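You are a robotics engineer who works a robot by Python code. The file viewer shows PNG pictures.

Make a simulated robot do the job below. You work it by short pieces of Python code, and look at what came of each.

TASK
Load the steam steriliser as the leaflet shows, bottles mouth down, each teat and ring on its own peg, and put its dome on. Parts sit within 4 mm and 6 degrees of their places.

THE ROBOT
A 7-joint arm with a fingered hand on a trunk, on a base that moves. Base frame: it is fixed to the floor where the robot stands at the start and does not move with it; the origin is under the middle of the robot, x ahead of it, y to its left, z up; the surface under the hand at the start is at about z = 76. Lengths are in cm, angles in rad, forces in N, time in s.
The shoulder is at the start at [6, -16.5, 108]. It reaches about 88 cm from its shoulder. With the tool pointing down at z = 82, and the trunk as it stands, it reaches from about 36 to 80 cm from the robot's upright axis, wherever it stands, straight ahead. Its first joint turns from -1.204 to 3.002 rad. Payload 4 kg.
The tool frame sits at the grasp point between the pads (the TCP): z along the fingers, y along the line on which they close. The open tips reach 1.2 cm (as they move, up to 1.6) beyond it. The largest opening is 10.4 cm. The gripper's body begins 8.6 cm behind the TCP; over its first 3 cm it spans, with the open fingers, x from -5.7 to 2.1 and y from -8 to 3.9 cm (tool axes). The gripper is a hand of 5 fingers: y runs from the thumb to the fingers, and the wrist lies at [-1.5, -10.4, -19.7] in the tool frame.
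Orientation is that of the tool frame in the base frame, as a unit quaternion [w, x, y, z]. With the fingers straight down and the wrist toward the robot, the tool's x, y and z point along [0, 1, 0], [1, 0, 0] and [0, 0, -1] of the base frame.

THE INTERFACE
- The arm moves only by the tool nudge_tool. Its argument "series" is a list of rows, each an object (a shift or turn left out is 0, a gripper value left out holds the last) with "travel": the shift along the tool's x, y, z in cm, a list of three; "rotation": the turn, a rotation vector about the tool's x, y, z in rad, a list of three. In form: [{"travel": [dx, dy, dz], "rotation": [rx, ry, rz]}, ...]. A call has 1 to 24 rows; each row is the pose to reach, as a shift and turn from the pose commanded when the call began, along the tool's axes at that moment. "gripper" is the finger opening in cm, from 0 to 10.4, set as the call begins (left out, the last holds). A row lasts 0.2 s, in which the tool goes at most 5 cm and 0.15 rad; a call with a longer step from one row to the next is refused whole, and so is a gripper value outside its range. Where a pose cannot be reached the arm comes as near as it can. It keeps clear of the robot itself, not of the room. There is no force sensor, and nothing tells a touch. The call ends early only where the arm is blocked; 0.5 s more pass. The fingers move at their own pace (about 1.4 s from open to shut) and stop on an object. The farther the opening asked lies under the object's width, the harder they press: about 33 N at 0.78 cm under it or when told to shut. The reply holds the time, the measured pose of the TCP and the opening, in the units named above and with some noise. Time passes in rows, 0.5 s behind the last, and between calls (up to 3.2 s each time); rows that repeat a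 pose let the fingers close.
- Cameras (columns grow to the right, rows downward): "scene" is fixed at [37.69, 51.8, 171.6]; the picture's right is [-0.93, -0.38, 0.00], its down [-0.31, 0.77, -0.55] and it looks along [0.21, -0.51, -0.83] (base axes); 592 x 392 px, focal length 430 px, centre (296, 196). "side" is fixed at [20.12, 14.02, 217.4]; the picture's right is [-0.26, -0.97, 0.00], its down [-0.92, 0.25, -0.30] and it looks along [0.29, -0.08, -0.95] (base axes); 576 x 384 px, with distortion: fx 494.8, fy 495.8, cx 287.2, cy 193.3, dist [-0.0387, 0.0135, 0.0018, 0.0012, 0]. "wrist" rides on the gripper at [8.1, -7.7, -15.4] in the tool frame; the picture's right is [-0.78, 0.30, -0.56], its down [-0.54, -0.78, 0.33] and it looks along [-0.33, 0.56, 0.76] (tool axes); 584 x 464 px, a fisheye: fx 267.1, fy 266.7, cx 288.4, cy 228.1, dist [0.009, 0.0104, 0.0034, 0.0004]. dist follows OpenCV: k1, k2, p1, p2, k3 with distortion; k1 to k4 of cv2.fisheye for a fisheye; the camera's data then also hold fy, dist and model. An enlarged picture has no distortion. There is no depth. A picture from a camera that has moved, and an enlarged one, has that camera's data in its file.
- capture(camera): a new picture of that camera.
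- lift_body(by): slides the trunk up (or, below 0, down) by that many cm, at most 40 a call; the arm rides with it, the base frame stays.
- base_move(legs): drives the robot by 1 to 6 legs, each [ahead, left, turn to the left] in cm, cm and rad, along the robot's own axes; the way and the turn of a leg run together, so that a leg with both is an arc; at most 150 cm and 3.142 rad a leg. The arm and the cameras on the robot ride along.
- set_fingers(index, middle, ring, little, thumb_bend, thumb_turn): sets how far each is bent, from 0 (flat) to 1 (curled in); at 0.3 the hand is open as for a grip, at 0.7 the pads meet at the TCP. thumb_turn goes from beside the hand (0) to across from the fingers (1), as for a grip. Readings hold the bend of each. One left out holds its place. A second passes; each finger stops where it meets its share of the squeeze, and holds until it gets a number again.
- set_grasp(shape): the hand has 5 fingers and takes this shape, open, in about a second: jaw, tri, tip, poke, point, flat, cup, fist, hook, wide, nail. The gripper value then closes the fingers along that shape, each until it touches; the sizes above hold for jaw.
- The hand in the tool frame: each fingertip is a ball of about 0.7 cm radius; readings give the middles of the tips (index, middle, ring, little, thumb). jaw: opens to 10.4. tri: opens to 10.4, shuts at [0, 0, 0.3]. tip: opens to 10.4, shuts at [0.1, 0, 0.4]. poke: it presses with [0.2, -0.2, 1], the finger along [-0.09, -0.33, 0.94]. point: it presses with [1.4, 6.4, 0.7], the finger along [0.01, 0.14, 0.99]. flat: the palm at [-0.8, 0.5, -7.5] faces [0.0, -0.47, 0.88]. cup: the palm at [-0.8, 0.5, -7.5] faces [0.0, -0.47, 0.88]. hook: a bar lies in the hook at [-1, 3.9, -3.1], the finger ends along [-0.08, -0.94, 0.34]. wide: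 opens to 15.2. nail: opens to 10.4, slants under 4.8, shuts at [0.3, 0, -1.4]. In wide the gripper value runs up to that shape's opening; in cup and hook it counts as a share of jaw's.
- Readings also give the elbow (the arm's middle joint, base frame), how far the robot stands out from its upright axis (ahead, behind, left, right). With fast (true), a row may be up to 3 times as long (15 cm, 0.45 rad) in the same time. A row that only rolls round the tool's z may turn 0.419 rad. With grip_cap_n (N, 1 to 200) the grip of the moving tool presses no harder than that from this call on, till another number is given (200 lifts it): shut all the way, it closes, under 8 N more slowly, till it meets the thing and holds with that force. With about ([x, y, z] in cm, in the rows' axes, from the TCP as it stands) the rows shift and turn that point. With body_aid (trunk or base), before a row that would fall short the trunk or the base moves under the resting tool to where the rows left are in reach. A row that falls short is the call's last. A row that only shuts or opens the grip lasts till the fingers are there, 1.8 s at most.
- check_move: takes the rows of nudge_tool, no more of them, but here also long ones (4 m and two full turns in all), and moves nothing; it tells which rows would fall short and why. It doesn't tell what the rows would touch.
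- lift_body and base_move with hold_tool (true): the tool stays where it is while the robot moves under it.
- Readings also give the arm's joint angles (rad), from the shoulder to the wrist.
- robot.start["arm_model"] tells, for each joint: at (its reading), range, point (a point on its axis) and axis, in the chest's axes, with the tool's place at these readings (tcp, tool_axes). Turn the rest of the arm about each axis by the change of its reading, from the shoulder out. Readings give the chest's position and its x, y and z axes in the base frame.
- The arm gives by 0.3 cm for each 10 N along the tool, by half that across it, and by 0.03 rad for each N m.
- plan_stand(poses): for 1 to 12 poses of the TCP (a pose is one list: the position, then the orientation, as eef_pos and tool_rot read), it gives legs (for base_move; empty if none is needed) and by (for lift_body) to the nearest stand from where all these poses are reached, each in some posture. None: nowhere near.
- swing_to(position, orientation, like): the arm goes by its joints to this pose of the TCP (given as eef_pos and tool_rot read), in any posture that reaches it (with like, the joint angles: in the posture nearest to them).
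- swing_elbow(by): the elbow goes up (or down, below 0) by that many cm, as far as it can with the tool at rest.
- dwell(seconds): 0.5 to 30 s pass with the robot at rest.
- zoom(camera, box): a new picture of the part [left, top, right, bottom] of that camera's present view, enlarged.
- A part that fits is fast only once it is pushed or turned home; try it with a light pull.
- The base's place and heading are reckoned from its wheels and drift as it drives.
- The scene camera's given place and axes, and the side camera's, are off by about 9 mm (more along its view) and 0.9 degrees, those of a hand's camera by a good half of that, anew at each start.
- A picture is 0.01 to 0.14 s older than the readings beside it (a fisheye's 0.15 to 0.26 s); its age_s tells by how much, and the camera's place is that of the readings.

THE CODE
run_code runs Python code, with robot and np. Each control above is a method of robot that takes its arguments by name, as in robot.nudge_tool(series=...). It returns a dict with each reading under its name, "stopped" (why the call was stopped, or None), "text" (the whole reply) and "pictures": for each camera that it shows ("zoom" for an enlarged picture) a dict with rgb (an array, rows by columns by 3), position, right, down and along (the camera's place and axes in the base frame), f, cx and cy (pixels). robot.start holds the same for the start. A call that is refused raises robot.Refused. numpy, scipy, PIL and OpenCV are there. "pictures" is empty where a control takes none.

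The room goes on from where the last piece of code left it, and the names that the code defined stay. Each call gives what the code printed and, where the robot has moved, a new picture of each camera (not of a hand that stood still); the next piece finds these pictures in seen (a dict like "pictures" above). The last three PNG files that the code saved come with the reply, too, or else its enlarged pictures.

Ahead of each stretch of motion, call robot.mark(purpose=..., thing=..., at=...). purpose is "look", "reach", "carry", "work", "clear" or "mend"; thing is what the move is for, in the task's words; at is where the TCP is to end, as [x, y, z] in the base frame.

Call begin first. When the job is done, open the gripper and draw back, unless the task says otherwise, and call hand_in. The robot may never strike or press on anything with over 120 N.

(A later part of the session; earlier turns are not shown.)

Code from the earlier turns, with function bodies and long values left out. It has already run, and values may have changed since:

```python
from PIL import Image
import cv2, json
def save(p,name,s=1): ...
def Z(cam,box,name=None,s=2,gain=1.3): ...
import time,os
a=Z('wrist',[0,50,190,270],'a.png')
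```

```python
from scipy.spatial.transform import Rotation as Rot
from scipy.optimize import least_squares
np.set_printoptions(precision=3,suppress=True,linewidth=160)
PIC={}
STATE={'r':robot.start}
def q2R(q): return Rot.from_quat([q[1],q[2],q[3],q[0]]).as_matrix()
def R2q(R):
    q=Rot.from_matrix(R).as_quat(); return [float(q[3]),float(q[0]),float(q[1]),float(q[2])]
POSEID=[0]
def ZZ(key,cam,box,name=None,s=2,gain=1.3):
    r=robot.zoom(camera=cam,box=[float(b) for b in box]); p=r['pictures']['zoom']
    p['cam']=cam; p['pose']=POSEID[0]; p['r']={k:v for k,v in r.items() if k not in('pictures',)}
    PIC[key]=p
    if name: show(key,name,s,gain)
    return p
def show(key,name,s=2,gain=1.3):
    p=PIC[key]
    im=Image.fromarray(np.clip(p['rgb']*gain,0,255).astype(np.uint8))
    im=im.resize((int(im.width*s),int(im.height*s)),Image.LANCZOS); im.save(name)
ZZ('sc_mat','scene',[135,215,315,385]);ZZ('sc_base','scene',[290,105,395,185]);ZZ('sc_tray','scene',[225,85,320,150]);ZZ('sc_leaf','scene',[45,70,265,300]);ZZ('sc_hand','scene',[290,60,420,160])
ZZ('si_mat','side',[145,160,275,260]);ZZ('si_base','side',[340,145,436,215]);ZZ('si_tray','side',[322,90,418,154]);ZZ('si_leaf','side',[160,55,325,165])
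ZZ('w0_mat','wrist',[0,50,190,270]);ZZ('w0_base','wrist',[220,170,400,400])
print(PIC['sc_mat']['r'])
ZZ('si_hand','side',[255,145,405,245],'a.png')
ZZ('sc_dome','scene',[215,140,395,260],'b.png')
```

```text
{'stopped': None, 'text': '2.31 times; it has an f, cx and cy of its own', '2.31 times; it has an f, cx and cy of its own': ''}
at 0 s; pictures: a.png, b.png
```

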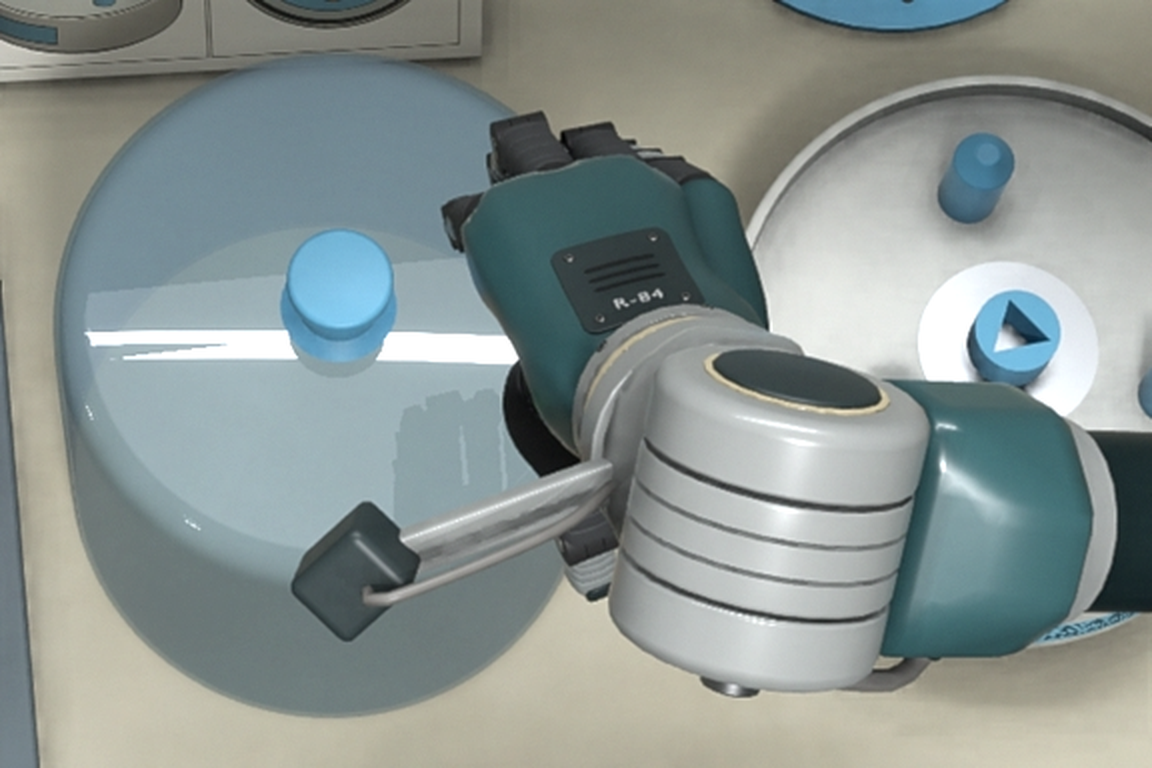

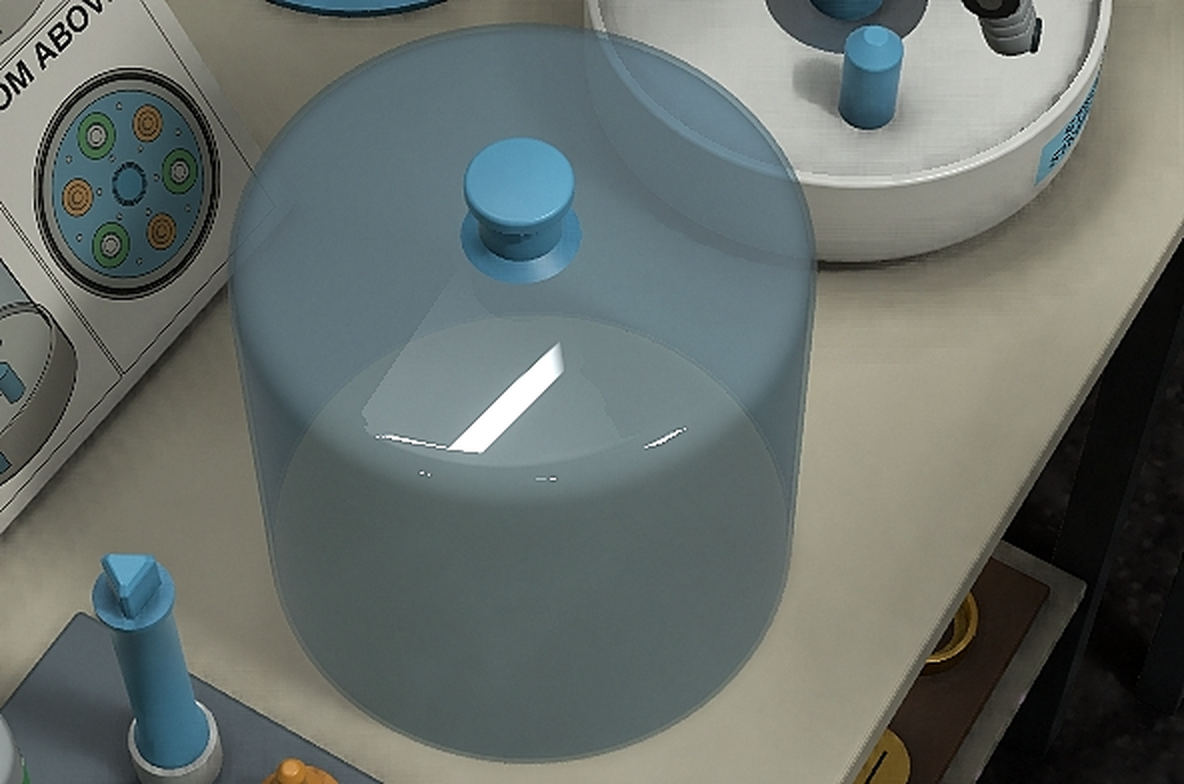

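```python
POSES={0:(np.array(robot.start['eef_pos'],float),q2R(robot.start['tool_rot']))}
OBS=[] # (pickey, name, u,v, sigma) in native zoom px
def add(key,d,sig=1.0,s=2):
    for n,(u,v) in d.items():
        OBS[:]=[o for o in OBS if not(o[0]==key and o[1]==n)]
        OBS.append((key,n,u/s,v/s,sig))
add('sc_mat',dict(tp1=(466,609),tp2=(567,469),tp3=(661,340),sp1=(603,708),sp2=(701,562),sp3=(791,426),matA=(216,567),matB=(600,86),matC=(981,301),ring1=(604,575),ring2=(754,495),ring3=(844,311),teat1=(484,488),teat2=(646,384),teat3=(749,199),post=(634,56)))
add('si_mat',dict(tp1=(271,408),tp2=(468,389),tp3=(663,371),sp1=(283,607),sp2=(481,588),sp3=(678,569),matB=(915,75),matC=(963,661),matD=(172,738),ring1=(394,508),ring2=(571,588),ring3=(829,529),teat1=(382,330),teat2=(591,394),teat3=(866,338),post=(815,121)))
add('w0_mat',dict(tp1=(446,766),tp2=(546,843),tp3=(636,912),sp1=(321,818),sp2=(437,900),sp3=(542,974),matC=(621,1110),matD=(155,802),ring1=(438,838),ring2=(472,932),ring3=(624,1015),post=(777,854),leafTL=(865,422),leafBL=(692,749)))
add('sc_leaf',dict(leafTL=(173,451),leafBL=(509,766),leafTR=(674,18)))
add('si_leaf',dict(leafTL=(22,114),leafBL=(157,728),leafTR=(1108,59),leafBR=(1100,678)))
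add('sc_tray',dict(h1=(319,295),h2=(587,196),h3=(831,307),h4=(815,528),h5=(537,637),h6=(287,515),i1=(433,407),i3=(636,329),i4=(705,413),i6=(481,499),T1=(311,328),T2=(696,186),T3=(666,497),S1=(459,229),S2=(806,389),S3=(418,538),hub=(552,287)))
add('si_tray',dict(h1=(540,145),h2=(797,252),h3=(837,505),h4=(612,652),h5=(350,541),h6=(318,287),i1=(502,305),i3=(696,386),i4=(657,495),i5=(529,495),i6=(444,405),T1=(451,182),T2=(820,335),T3=(500,543),S1=(667,194),S2=(720,552),S3=(352,396),hub=(601,322)))
add('sc_base',dict(bp1=(404,147),bp3=(650,397),k1=(568,266),k2=(646,263),k3=(617,318),knob=(116,612)))
add('si_base',dict(bp1=(528,220),bp2=(824,513),k1=(559,427),k2=(618,486),k3=(536,503)))
add('w0_base',dict(bp2=(700,874),knob=(230,196),T3=(605,371),hub=(700,329),h5=(550,322),i6=(610,310),h4=(605,445),i4=(687,384)))
add('si_hand',dict(knob=(340,280),H_s1=(570,258),H_s2=(654,238),H_s3=(686,297),H_s4=(600,318)))
add('sc_hand',dict(H_s1=(507,227),H_s2=(544,157),H_s3=(660,118),H_s4=(627,190)))
W0=robot.start['pictures']['wrist']
def campose(p,C):
    R=np.stack([p['right'],p['down'],p['along']],1).astype(float); U,_,Vt=np.linalg.svd(R); R=U@Vt
    c=C[p['cam']]
    pos=np.array(p['position'],float)+R@c[:3]; R=R@Rot.from_rotvec(c[3:]).as_matrix()
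    if p['cam']=='wrist' and ('pose',p['pose']) in C:
        d=C[('pose',p['pose'])]; t=POSES[p['pose']][0]; dR=Rot.from_rotvec(d[3:]).as_matrix()
        pos=t+dR@(pos-t)+d[:3]; R=dR@R
    return pos,R
CAL={k:np.zeros(6) for k in('scene','side','wrist')}
def proj(p,X,C=None):
    pos,R=campose(p,C or CAL); x=(np.asarray(X,float)-pos)@R
    return np.stack([p['f']*x[...,0]/x[...,2]+p['cx'],p['f']*x[...,1]/x[...,2]+p['cy']],-1)
def ray(p,u,v,C=None):
    pos,R=campose(p,C or CAL); d=R@np.array([(u-p['cx'])/p['f'],(v-p['cy'])/p['f'],1]); return pos,d/np.linalg.norm(d)
def tri(rays):
    A=np.zeros((3,3));b=np.zeros(3)
    for o,d in rays:
        M=np.eye(3)-np.outer(d,d);A+=M;b+=M@o
    return np.linalg.solve(A,b)
def onz(key,u,v,z,s=2):
    o,d=ray(PIC[key],u/s,v/s); return o+d*(z-o[2])/d[2]
names=sorted({o[1] for o in OBS})
names=[n for n in names if len({PIC[o[0]]['cam'] for o in OBS if o[1]==n})>1]
X0=np.array([tri([ray(PIC[o[0]],o[2],o[3]) for o in OBS if o[1]==n]) for n in names])
def res(x):
    C={'scene':x[:6],'side':x[6:12],'wrist':x[12:18]}; X=dict(zip(names,x[18:].reshape(-1,3)))
    r=[]
    for k in {o[0] for o in OBS}:
        oo=[o for o in OBS if o[0]==k and o[1] in X]
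        r+=list(((proj(PIC[k],np.array([X[o[1]] for o in oo]),C)-np.array([o[2:4] for o in oo]))/0.7).ravel())
    s=np.array([.5,.5,.8,.009,.009,.009]); r+=list(x[:6]/s)+list(x[6:12]/s)+list(x[12:18]/s/.55)
    for g in (['tp1','tp2','tp3'],['sp1','sp2','sp3'],['ring1','ring2','ring3'],['matB','matC','matD']+['h%d'%i for i in range(1,7)][:0],['h%d'%i for i in range(1,7)],['leafTL','leafTR']):
        z=np.array([X[n][2] for n in g]); r+=list((z-z.mean())/.02)
    zz=np.mean([X[n][2] for n in('matB','matC','matD')])-np.mean([X['h%d'%i][2] for i in range(1,7)]); r.append(zz/.15)
    return np.array(r)
sol=least_squares(res,np.r_[np.zeros(18),X0.ravel()],loss='soft_l1',x_scale='jac')
x=sol.x; CAL={'scene':x[:6],'side':x[6:12],'wrist':x[12:18]}; PT=dict(zip(names,x[18:].reshape(-1,3)))
print(CAL, np.sqrt(np.mean(sol.fun**2)))
for n in names: print(n,PT[n],[np.round(proj(PIC[o[0]],PT[n])-o[2:4],1).tolist() for o in OBS if o[1]==n])
```

```text
{'scene': array([ 0.294,  0.257,  1.862,  0.001, -0.017,  0.004]), 'side': array([-0.028, -0.203, -0.56 ,  0.009, -0.005, -0.001]), 'wrist': array([ 0.017, -0.054, -0.05 , -0.006, -0.01 ,  0.002])} 1.8531380140514246
H_s1 [ 52.105  -3.179 118.95 ] [[-0.0, -0.1], [0.1, 0.0]]
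H_s2 [ 52.074  -5.599 118.928] [[-0.0, -0.0], [0.0, 0.0]]
H_s3 [ 49.623  -5.577 120.805] [[-0.0, -0.1], [0.1, 0.0]]
H_s4 [ 49.602  -3.144 120.85 ] [[0.1, 0.4], [-0.3, -0.2]]
S1 [ 84.945 -32.119  77.344] [[-0.3, -0.2], [0.1, 0.4]]
S2 [ 74.707 -30.217  77.398] [[-0.2, -0.1], [0.1, 0.2]]
S3 [ 81.423 -22.285  77.454] [[-0.1, -0.0], [0.0, 0.1]]
T1 [ 85.956 -26.186  79.099] [[-0.0, -0.0], [0.0, 0.0]]
T2 [ 79.281 -34.16   78.966] [[-0.3, -0.2], [0.1, 0.4]]
T3 [ 75.755 -24.324  79.054] [[-0.1, 0.3], [0.2, 0.3], [3.5, -0.8]]
bp1 [ 62.758 -25.164  85.777] [[0.3, 0.2], [-0.1, -0.3]]
bp2 [ 53.061 -29.858  86.086] [[0.0, 0.1], [0.1, -0.1]]
h1 [ 87.695 -29.597  76.388] [[0.3, -0.0], [-0.2, -0.2]]
h2 [ 82.878 -35.236  76.388] [[0.0, -0.1], [-0.1, 0.0]]
h3 [ 75.604 -33.913  76.388] [[0.1, -0.1], [-0.1, -0.0]]
h4 [ 73.126 -26.941  76.39 ] [[-0.3, 0.1], [0.2, 0.0], [-0.1, 0.3]]
h5 [ 77.92  -21.295  76.391] [[0.1, 0.3], [0.2, -0.3], [-0.3, -0.0]]
h6 [ 85.192 -22.628  76.389] [[0.2, 0.1], [-0.0, -0.2]]
hub [ 80.411 -28.291  80.545] [[-0.3, -0.0], [0.1, 0.4], [0.3, -0.1]]
i1 [ 83.43  -27.197  76.358] [[0.1, 0.0], [-0.0, -0.1]]
i3 [ 79.826 -31.417  76.4  ] [[0.0, 0.0], [-0.0, -0.0]]
i4 [ 77.087 -29.427  76.437] [[0.0, -0.4], [-0.2, -0.2], [-16.9, 11.2]]
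i6 [ 81.017 -24.822  76.413] [[0.2, -0.0], [-0.0, -0.2], [-0.3, -0.0]]
k1 [ 57.782 -24.835  83.384] [[0.2, 0.1], [-0.0, -0.2]]
k2 [ 55.875 -25.854  83.231] [[0.1, 0.1], [-0.0, -0.2]]
k3 [ 55.956 -23.612  83.316] [[0.1, 0.1], [-0.0, -0.1]]
knob [60.145  0.82  97.952] [[0.4, 0.3], [0.0, -0.2], [0.1, -0.6]]
leafBL [83.595 31.611 76.257] [[0.4, -0.3], [0.1, 0.2], [0.0, 0.1]]
leafTL [ 98.281  28.513 102.412] [[-0.3, -0.0], [0.1, -0.1], [0.0, -0.1]]
leafTR [ 89.819 -12.606 102.413] [[0.6, 0.5], [-0.1, -0.3]]
matB [74.52  10.882 76.302] [[-0.2, -0.2], [-0.0, 0.2]]
matC [51.023 14.684 76.303] [[-0.0, 0.5], [0.2, -0.6], [-0.3, 0.5]]
matD [55.807 44.282 76.3  ] [[0.2, -0.4], [-0.4, 0.1]]
post [68.135 15.094 90.797] [[-0.5, -0.5], [-0.3, 0.8], [0.4, 0.2]]
ring1 [61.774 34.175 78.403] [[0.3, -0.1], [-0.4, 0.2], [0.5, -0.2]]
ring2 [57.019 28.317 78.404] [[-0.1, 0.1], [-0.2, 0.1], [0.3, 0.4]]
ring3 [56.763 18.402 78.401] [[0.2, -0.4], [-0.2, -0.1], [-0.3, 0.1]]
sp1 [59.431 39.158 77.225] [[0.3, 0.0], [-0.3, -0.1], [0.2, 0.1]]
sp2 [58.214 31.745 77.225] [[0.1, -0.1], [-0.2, 0.0], [0.1, 0.1]]
sp3 [57.019 24.331 77.224] [[0.1, -0.0], [0.0, -0.1], [-0.1, -0.0]]
teat1 [68.36  33.032 79.765] [[0.1, 0.1], [-0.0, -0.1]]
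teat2 [63.711 25.848 79.975] [[-0.7, -0.3], [0.1, 0.6]]
teat3 [63.288 15.277 79.741] [[-0.3, -0.2], [0.0, 0.3]]
tp1 [66.876 37.923 78.328] [[-0.0, 0.6], [0.2, 0.0], [0.4, -0.2]]
tp2 [65.681 30.489 78.326] [[0.0, 0.0], [0.2, 0.0], [-0.0, -0.3]]
tp3 [64.46  23.113 78.326] [[-0.2, -0.3], [0.1, 0.1], [-0.4, -0.1]]
at 0 s; pictures: none, as the robot has not moved
```

```python
OBS[:]=[o for o in OBS if not(o[0]=='w0_base' and o[1] in('i4','T3'))]
def natpx(cam,X):
    p=dict(robot.start['pictures'][cam]) if cam!='wrist' else dict(LASTW)
    p['cam']=cam;p['pose']=POSEID[0]
    pos,R=campose(p,CAL); x=(np.asarray(X,float)-pos)@R
    if cam=='wrist':
        r=np.hypot(x[0],x[1]); th=np.arctan2(r,x[2]); k=p['dist']; td=th*(1+k[0]*th**2+k[1]*th**4+k[2]*th**6+k[3]*th**8)
        return np.array([p['f']*td*x[0]/r+p['cx'],p['fy']*td*x[1]/r+p['cy']]),np.linalg.norm(x)
    a,b=x[0]/x[2],x[1]/x[2]
    if cam=='side':
        r2=a*a+b*b;k=p['dist'];s=1+k[0]*r2+k[1]*r2*r2;a*=s;b*=s
    return np.array([p['f']*a+p['cx'],p['f']*b+p['cy']]),x[2]
LASTW=robot.start['pictures']['wrist']
SIZE={'scene':(592,392),'side':(576,384),'wrist':(584,464)}
def look(key,cam,X,half,name=None,s=2,gain=1.3):
    uv,d=natpx(cam,X); f=robot.start['pictures'][cam]['f']; h=f*half/d
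    W,H=SIZE[cam]; w=h*(W/H if cam!='wrist' else 1)
    box=[max(0,uv[0]-w),max(0,uv[1]-h),min(W,uv[0]+w),min(H,uv[1]+h)]
    return ZZ(key,cam,box,name,s,gain)
look('w0_post','wrist',[68.1,15.1,83.5],8,'a.png')
look('sc_post','scene',[68.1,15.1,83.5],7,'b.png')
look('w0_bot','wrist',[74,29,81],11,'c.png')
for k in('w0_post','sc_post','w0_bot'): print(PIC[k]['f'],PIC[k]['r']['text'],PIC[k]['along'])
```

```text
1160.1 4.34 times; it has an f, cx and cy of its own [ 0.555 -0.333 -0.762]
2714.4 6.32 times; it has an f, cx and cy of its own [ 0.207 -0.511 -0.834]
703.4 2.63 times; it has an f, cx and cy of its own [ 0.555 -0.333 -0.762]
at 0 s; pictures: a.png, b.png, c.png
```

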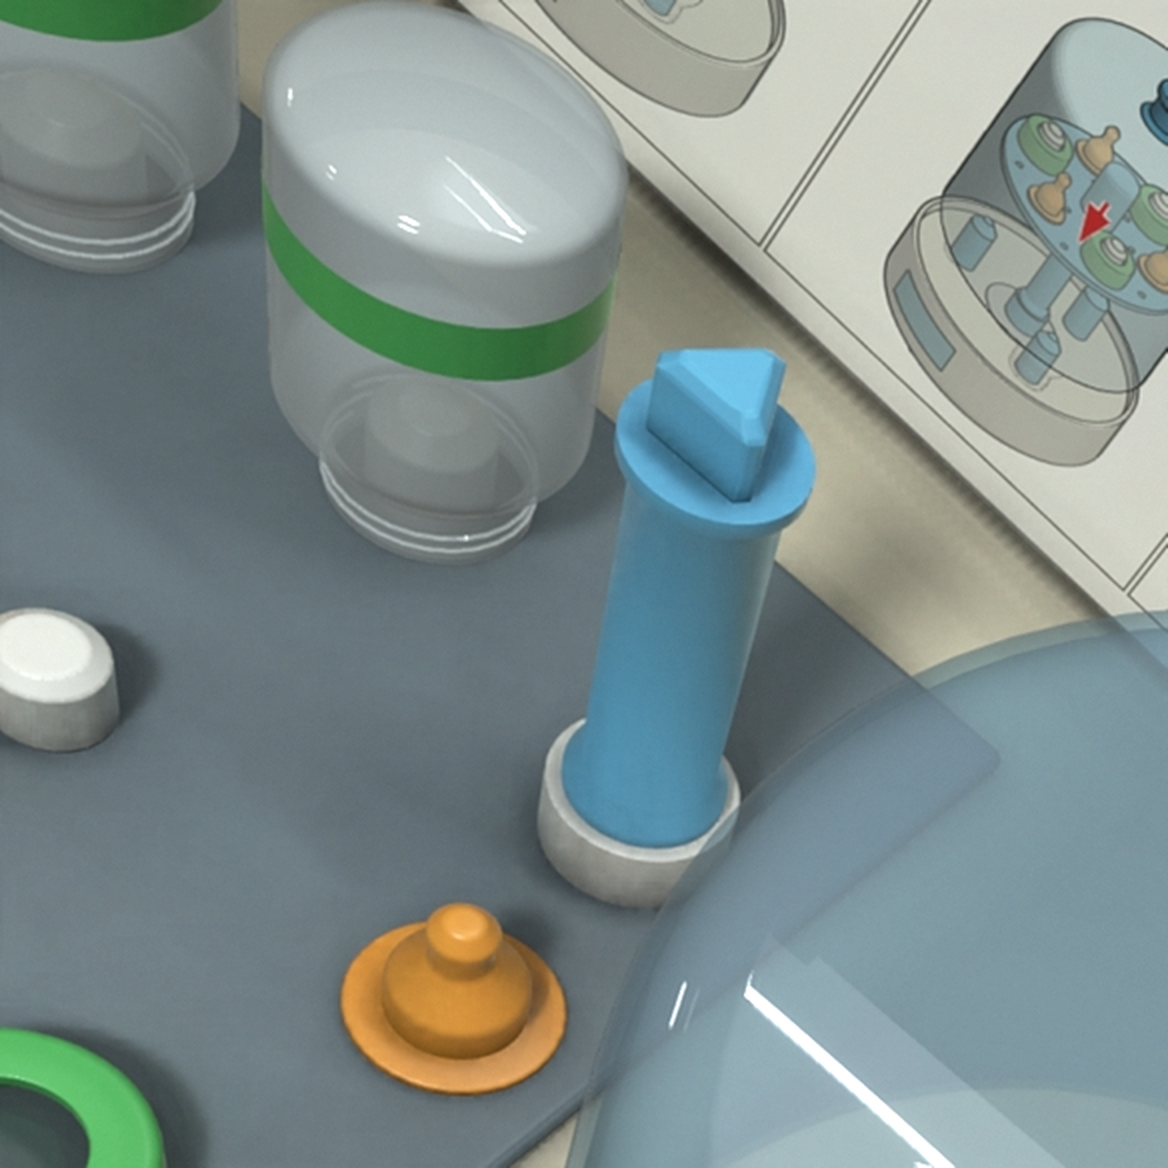

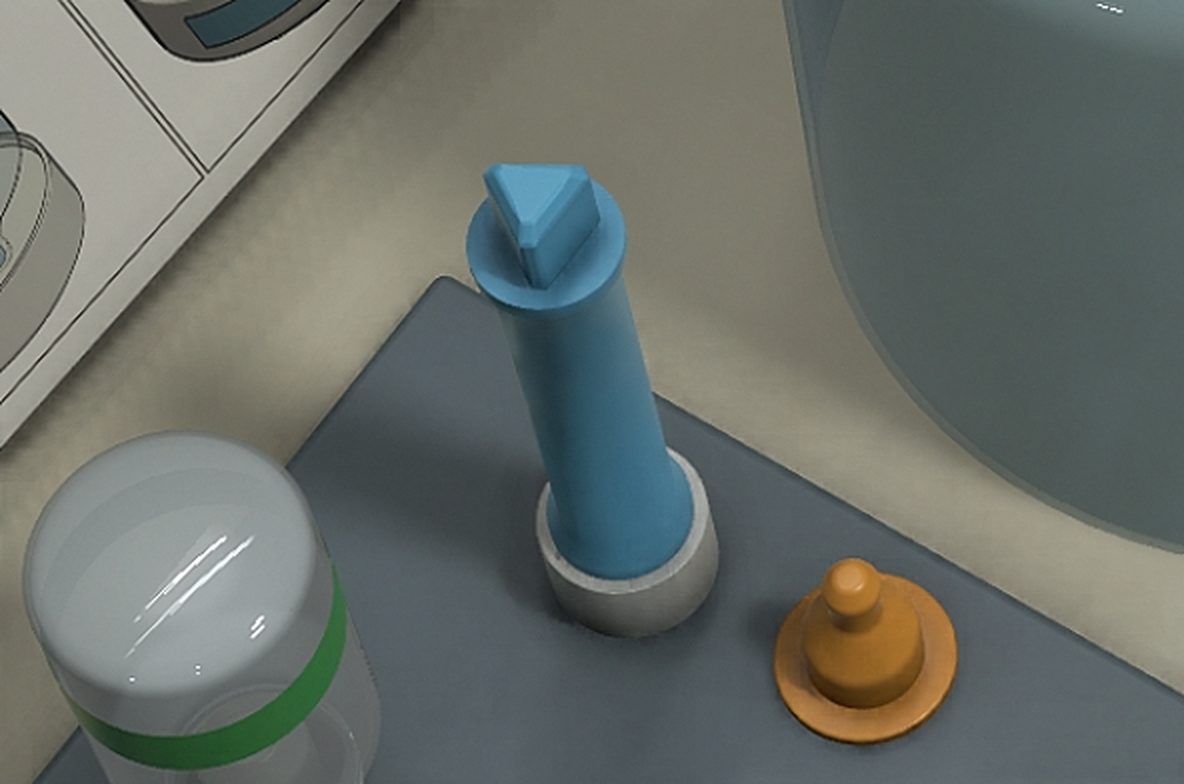

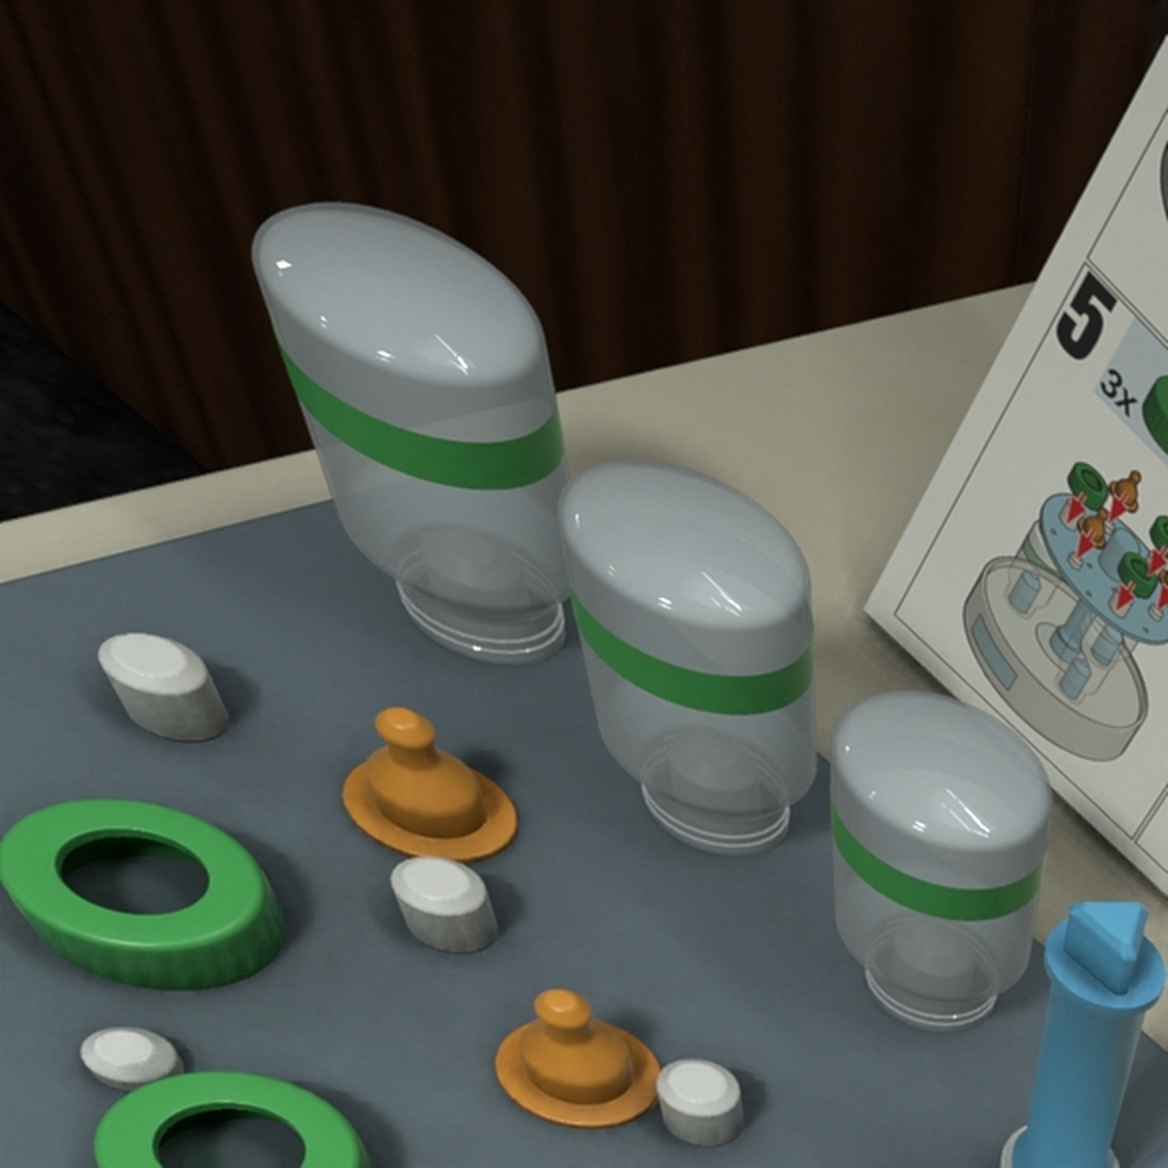

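```python
from scipy.ndimage import map_coordinates, gaussian_filter
def campose(p,C):
    R=np.stack([p['right'],p['down'],p['along']],1).astype(float); U,_,Vt=np.linalg.svd(R); R=U@Vt
    c=C[p['cam']]
    pos=np.array(p['position'],float)+R@c[:3]; R=R@Rot.from_rotvec(c[3:]).as_matrix()
    if p['cam']=='wrist' and ('pose',p['pose']) in C:
        d=C[('pose',p['pose'])]; t=POSES[p['pose']][0]; dR=Rot.from_rotvec(d[3:]).as_matrix()
        pos=t+dR@(pos-t)+d[:3]; R=dR@R
    if 'Rv' in p: R=R@p['Rv']
    return pos,R
def virt(key,X,half,new=None,N=560):
    p=PIC[key]; pos,R=campose(p,CAL); a=np.asarray(X,float)-pos; d=np.linalg.norm(a); a/=d
    r=np.cross(a,[0,0,1.]); r/=np.linalg.norm(r); dn=np.cross(a,r); Rw=np.stack([r,dn,a],1); Rv=R.T@Rw
    f=N/2*d/half
    K=np.array([[p['f'],0,p['cx']-.5],[0,p['f'],p['cy']-.5],[0,0,1]]); K2=np.array([[f,0,N/2-.5],[0,f,N/2-.5],[0,0,1]])
    H=K@Rv@np.linalg.inv(K2)
    q=dict(p); q.pop('g',None); q['rgb']=cv2.warpPerspective(p['rgb'],H,(N,N),flags=cv2.INTER_CUBIC|cv2.WARP_INVERSE_MAP); q['f']=f;q['cx']=q['cy']=N/2; q['Rv']=p.get('Rv',np.eye(3))@Rv
    PIC[new or key]=q; return q
def lookv(key,cam,X,half,N=560):
    look(key,cam,X,half*(1.35 if cam=='wrist' else 1.15)); return virt(key,X,half,N=N)
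def curve_pts(c,O,Rm,cam,n=60):
    cl=Rm.T@(cam-O)
    if c[0]=='circ':
        r,h,part=c[1:4]; a0=np.arctan2(cl[1],cl[0])
        if part=='all': t=np.linspace(0,2*np.pi,n,endpoint=False)
        elif part=='near': t=a0+np.linspace(-1.45,1.45,n//2)
        elif part=='far': t=a0+np.pi+np.linspace(-1.45,1.45,n//2)
        else: t=a0+np.radians(np.linspace(part[0],part[1],max(4,int(n*(part[1]-part[0])/360))))
        P=np.stack([r*np.cos(t),r*np.sin(t),h+0*t],1); T=np.stack([-np.sin(t),np.cos(t),0*t],1)
        if len(c)>4: P[:,:2]+=c[4]
    elif c[0]=='sil':
        r,h0,h1=c[1:4]; off=np.array(c[5] if len(c)>5 else [0,0.]); cc=cl[:2]-off; a0=np.arctan2(cc[1],cc[0]); da=np.arccos(min(1,r/np.hypot(*cc))); P=[]
        for sg in (c[4] if len(c)>4 else (1,-1)):
            h=np.linspace(h0,h1,14); P.append(np.stack([off[0]+r*np.cos(a0+sg*da)+0*h,off[1]+r*np.sin(a0+sg*da)+0*h,h],1))
        P=np.vstack(P); T=np.tile([0,0,1.],(len(P),1))
    elif c[0]=='seg':
        a,b=np.array(c[1],float),np.array(c[2],float); t=np.linspace(.15,.85,c[3] if len(c)>3 else 10)[:,None]; P=a+t*(b-a); T=np.tile((b-a)/np.linalg.norm(b-a),(len(P),1))
    return O+P@Rm.T,T@Rm.T
def model_pts(key,M,C=None):
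    cam=campose(PIC[key],C or CAL)[0]; PP=[];TT=[]
    for O,Rm,cs in M:
        for c in cs:
            P,T=curve_pts(c,np.asarray(O,float),Rm,cam); PP.append(P);TT.append(T)
    return np.vstack(PP),np.vstack(TT)
def find_edges(key,P,T,rng,thr=2.0):
    p=PIC[key]
    if 'g' not in p: p['g']=gaussian_filter(p['rgb'].astype(np.float32),(0.9,0.9,0))
    uv=proj(p,P); t=proj(p,P+.01*T)-uv; t/=np.linalg.norm(t,axis=1)[:,None]+1e-12; nrm=np.stack([t[:,1],-t[:,0]],1)
    s=np.arange(-rng-1,rng+1.01,.25); prof=0
    for dt in(-1.5,0,1.5):
        q=uv[:,None]+s[None,:,None]*nrm[:,None]+dt*t[:,None]-.5
        prof=prof+np.stack([map_coordinates(p['g'][...,c],[q[...,1],q[...,0]],order=1,mode='nearest') for c in range(3)],-1)/3
    g=np.linalg.norm(prof[:,4:]-prof[:,:-4],axis=-1); ss=s[2:-2]
    gw=g*np.exp(-.5*(ss/(rng*1.2))**2); i=np.clip(gw.argmax(1),2,len(ss)-3); k=np.arange(len(i))
    for _ in range(2): i=np.clip(np.where(g[k,i+1]>g[k,i],i+1,np.where(g[k,i-1]>g[k,i],i-1,i)),2,len(ss)-3)
    a,b,c=g[k,i-2],g[k,i],g[k,i+2]; d=np.clip(.5*(a-c)/np.minimum(a-2*b+c,-1e-6),-1,1)*.5
    H,W=p['rgb'].shape[:2]; e=uv+(ss[i]+d)[:,None]*nrm
    ok=(b>thr)&(i>2)&(i<len(ss)-3)&(uv[:,0]>3)&(uv[:,0]<W-3)&(uv[:,1]>3)&(uv[:,1]<H-3)
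    if 'mask' in p: ok&=p['mask'][np.clip(e[:,1].astype(int),0,H-1),np.clip(e[:,0].astype(int),0,W-1)]
    return e,nrm,ok
def fit(fn,x0,keys,rngs=(8,5,3,2),prior=None,verbose=True,thr=2.0):
    x=np.array(x0,float); x00=x.copy()
    for rng in rngs:
        E={k:find_edges(k,*model_pts(k,fn(x,k)),rng,thr) for k in keys}
        def res(x):
            r=[]
            for k in keys:
                e,n,ok=E[k]; r.append((((proj(PIC[k],model_pts(k,fn(x,k))[0])-e)*n).sum(1))[ok])
            r=np.concatenate(r); r=np.sign(r)*np.sqrt(np.log1p((r/(.25*rng))**2))*.25*rng
            return np.r_[r,(x-x00)/np.array(prior if prior is not None else np.full(len(x),10.))]
        s=least_squares(res,x,diff_step=None,x_scale='jac',max_nfev=25); x=s.x
    if verbose:
        for k in keys:
            e,n,ok=E[k]; r=(((proj(PIC[k],model_pts(k,fn(x,k))[0])-e)*n).sum(1))[ok]; print('  ',k,'n',ok.sum(),'/',len(ok),'med|r|',np.round(np.median(abs(r)),2) if ok.any() else None)
    return x
def draw(key,M=None,pts=None,s=2,gain=1.3,col=(255,0,0)):
    p=PIC[key]; im=cv2.resize(np.clip(p['rgb']*gain,0,255).astype(np.uint8),None,fx=s,fy=s,interpolation=cv2.INTER_CUBIC)
    if M:
        for u,v in proj(p,model_pts(key,M)[0])*s-.5:
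            if abs(u)<5000 and abs(v)<5000: cv2.circle(im,(int(u*16),int(v*16)),20,col,-1,cv2.LINE_AA,4)
    if pts is not None:
        for u,v in proj(p,np.atleast_2d(pts))*s-.5: cv2.drawMarker(im,(int(round(u)),int(round(v))),(255,255,0),cv2.MARKER_CROSS,10,1)
    return im
def sheet(ims,name):
    H=max(i.shape[0] for i in ims); Image.fromarray(np.hstack([np.pad(i,((0,H-i.shape[0]),(0,4),(0,0))) for i in ims])).save(name)
I3=np.eye(3)
def Rz(a): return Rot.from_rotvec([0,0,a]).as_matrix()
def tripts(rad,ang,h): return [np.array([rad*np.cos(ang+i*2*np.pi/3),rad*np.sin(ang+i*2*np.pi/3),h]) for i in range(3)]
Xp=[68.1,15.1,84]
for k,c in(('w0_post','wrist'),('sc_post','scene'),('si_post','side')): lookv(k,c,Xp,6.5)
def postM(x,k):
    return [([x[0],x[1],0],I3,[('circ',x[2],x[3],(-110,110)),('sil',x[4],81,86.5),('circ',x[5],x[6],(-120,120)),('circ',x[5],x[7],'near')])]
x0=[68.13,15.1,1.4,89.2,1.1,1.7,78.3,76.3]
xp=fit(postM,x0,['w0_post','sc_post','si_post'],rngs=(10,6,4,2)); print(xp)
for k,n in(('w0_post','a'),('sc_post','b'),('si_post','c')): Image.fromarray(draw(k,postM(xp,k))).save(n+'.png')
```

```text
w0_post n 98 / 134 med|r| 1.39
   sc_post n 133 / 134 med|r| 0.18
   si_post n 127 / 134 med|r| 0.43
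[68.206 15.091  1.352 89.043  1.097  1.596 78.458 76.521]
at 0 s; pictures: a.png, b.png, c.png
```

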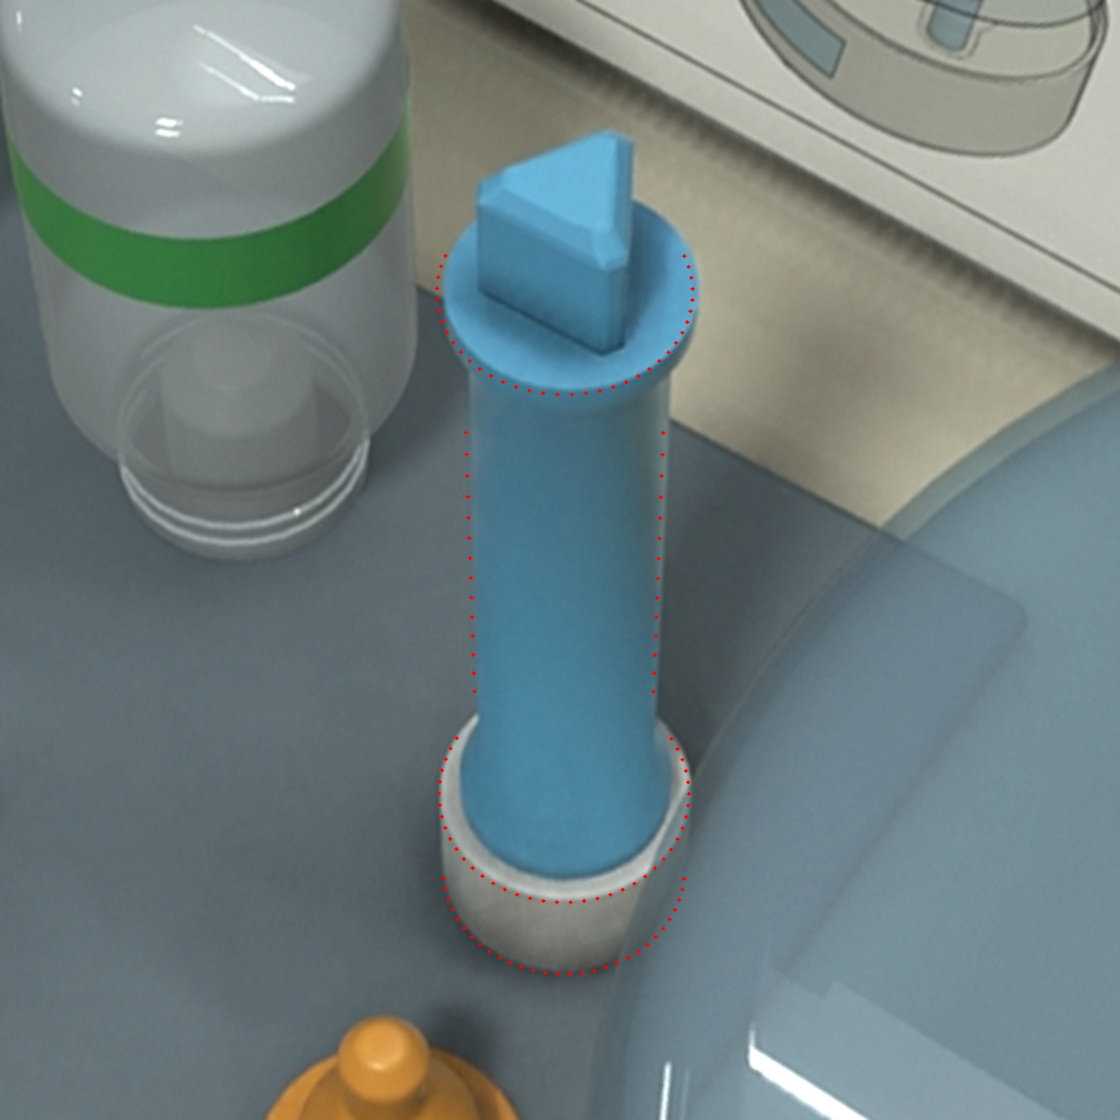

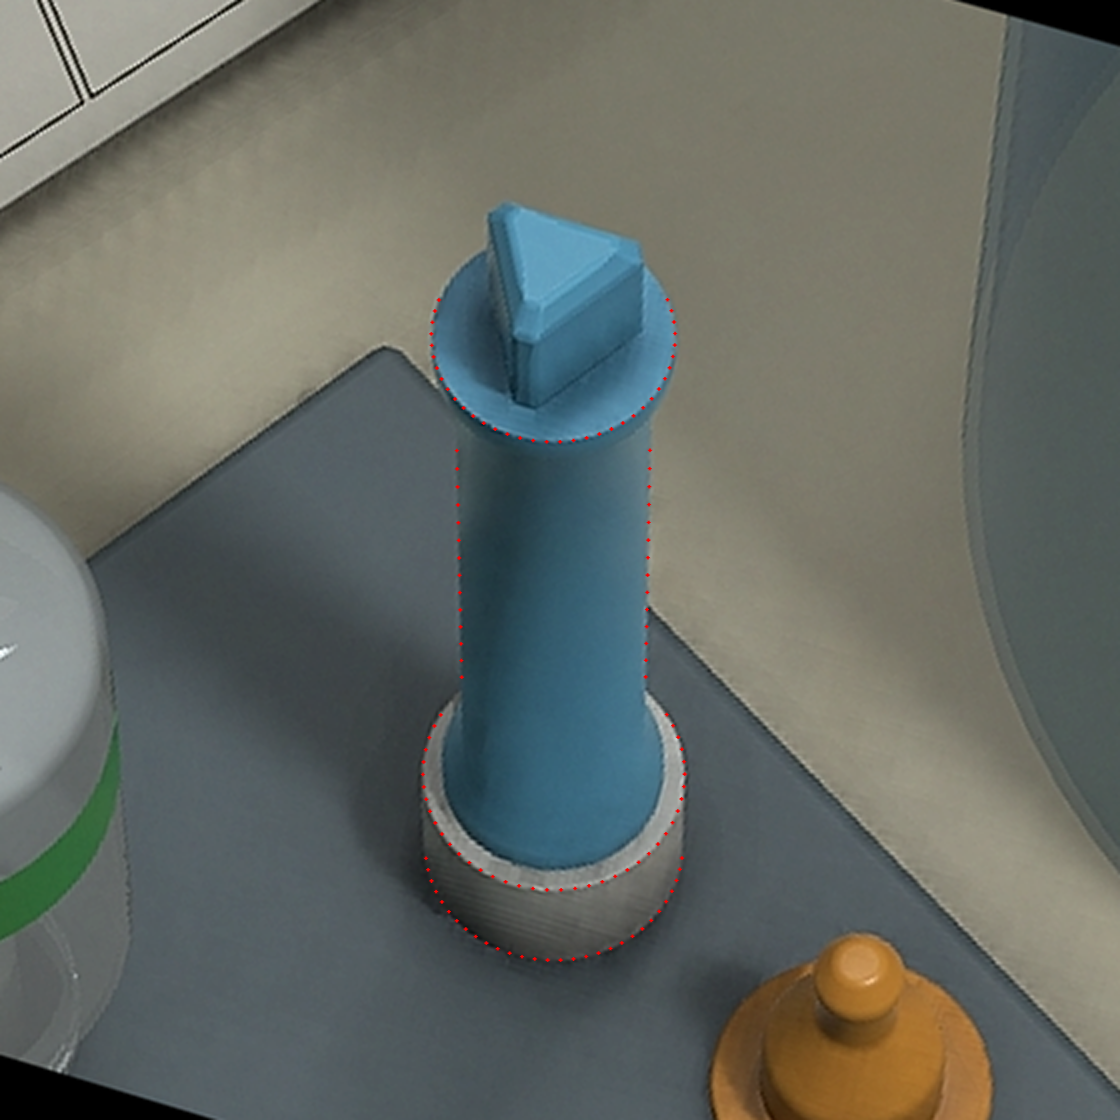

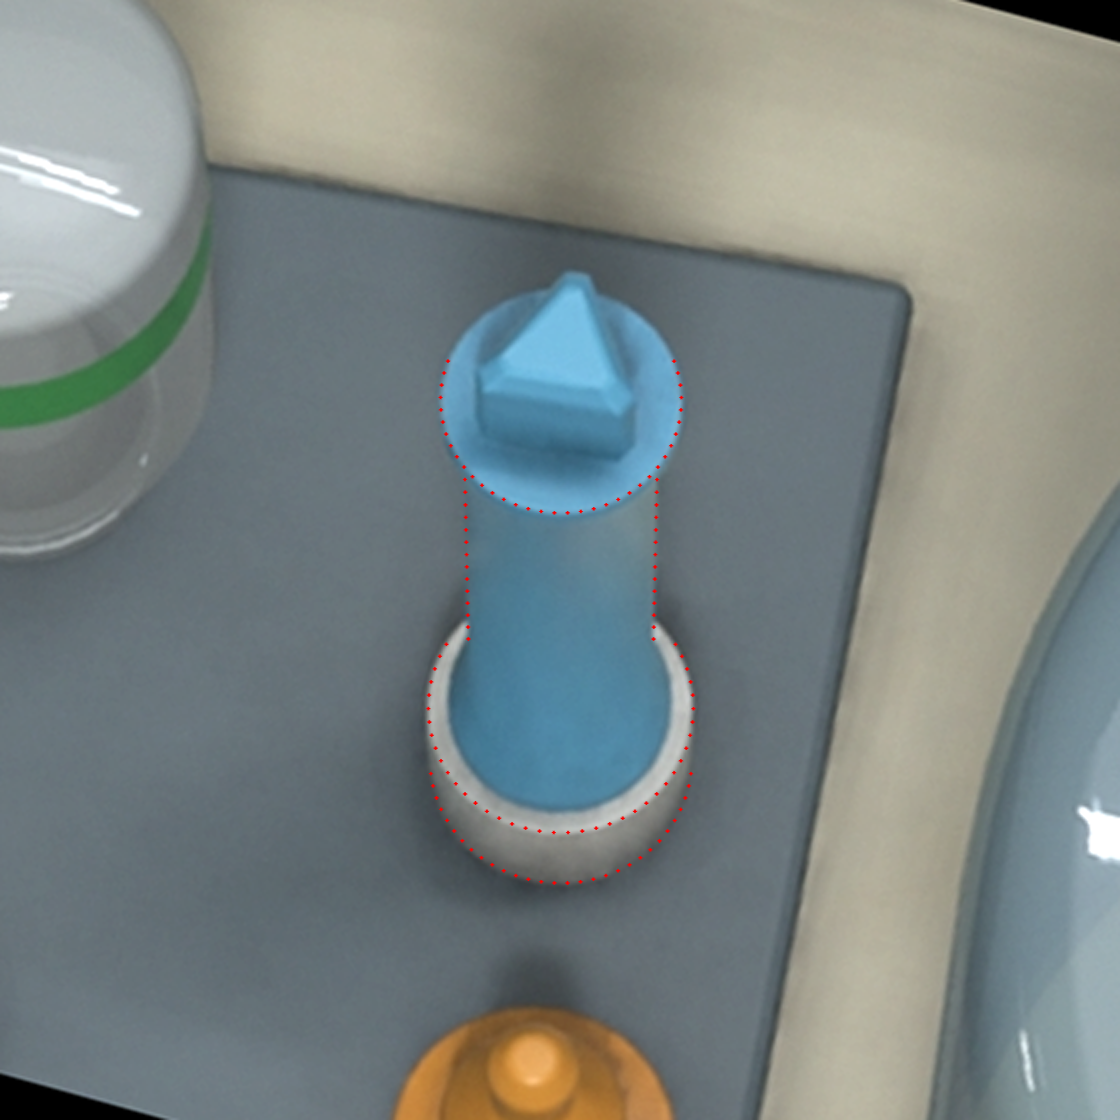

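```python
for k,c in(('sc_sock','scene'),('si_sock','side')): lookv(k,c,[56.5,-24.8,83],4.5)
def sockM(x,k):
    t=tripts(x[3],x[4],x[2])
    return [([x[0],x[1],0],I3,[('circ',x[5],x[2],'all'),('seg',t[0],t[1]),('seg',t[1],t[2]),('seg',t[2],t[0]),('circ',x[5],x[6],'near'),('circ',x[7],x[6],(-150,150))])]
xs=fit(sockM,[56.54,-24.77,83.3,1.25,-0.04,1.55,81.4,3.2],['sc_sock','si_sock'],rngs=(8,5,3,2)); print('sock',xs,np.degrees(xs[4]))
sheet([draw(k,sockM(xs,k),s=1.4) for k in('sc_sock','si_sock')],'a.png')
for k,c in(('w0_key','wrist'),('sc_key','scene'),('si_key','side')): lookv(k,c,[68.2,15.1,89.6],2.2,N=300)
sheet([draw(k,s=2) for k in('w0_key','sc_key','si_key')],'b.png')
for k,c in(('w0_b3','wrist'),('sc_b3','scene'),('si_b3','side')): lookv(k,c,[71.7,22,81.5],6.5,N=400)
sheet([draw(k,s=1.5) for k in('w0_b3','sc_b3','si_b3')],'c.png')
```

```text
sc_sock n 163 / 170 med|r| 0.19
   si_sock n 147 / 170 med|r| 0.18
sock [ 56.549 -24.786  83.244   1.275  -0.06    1.597  81.355   3.397] -3.4192299868579306
at 0 s; pictures: a.png, b.png, c.png
```

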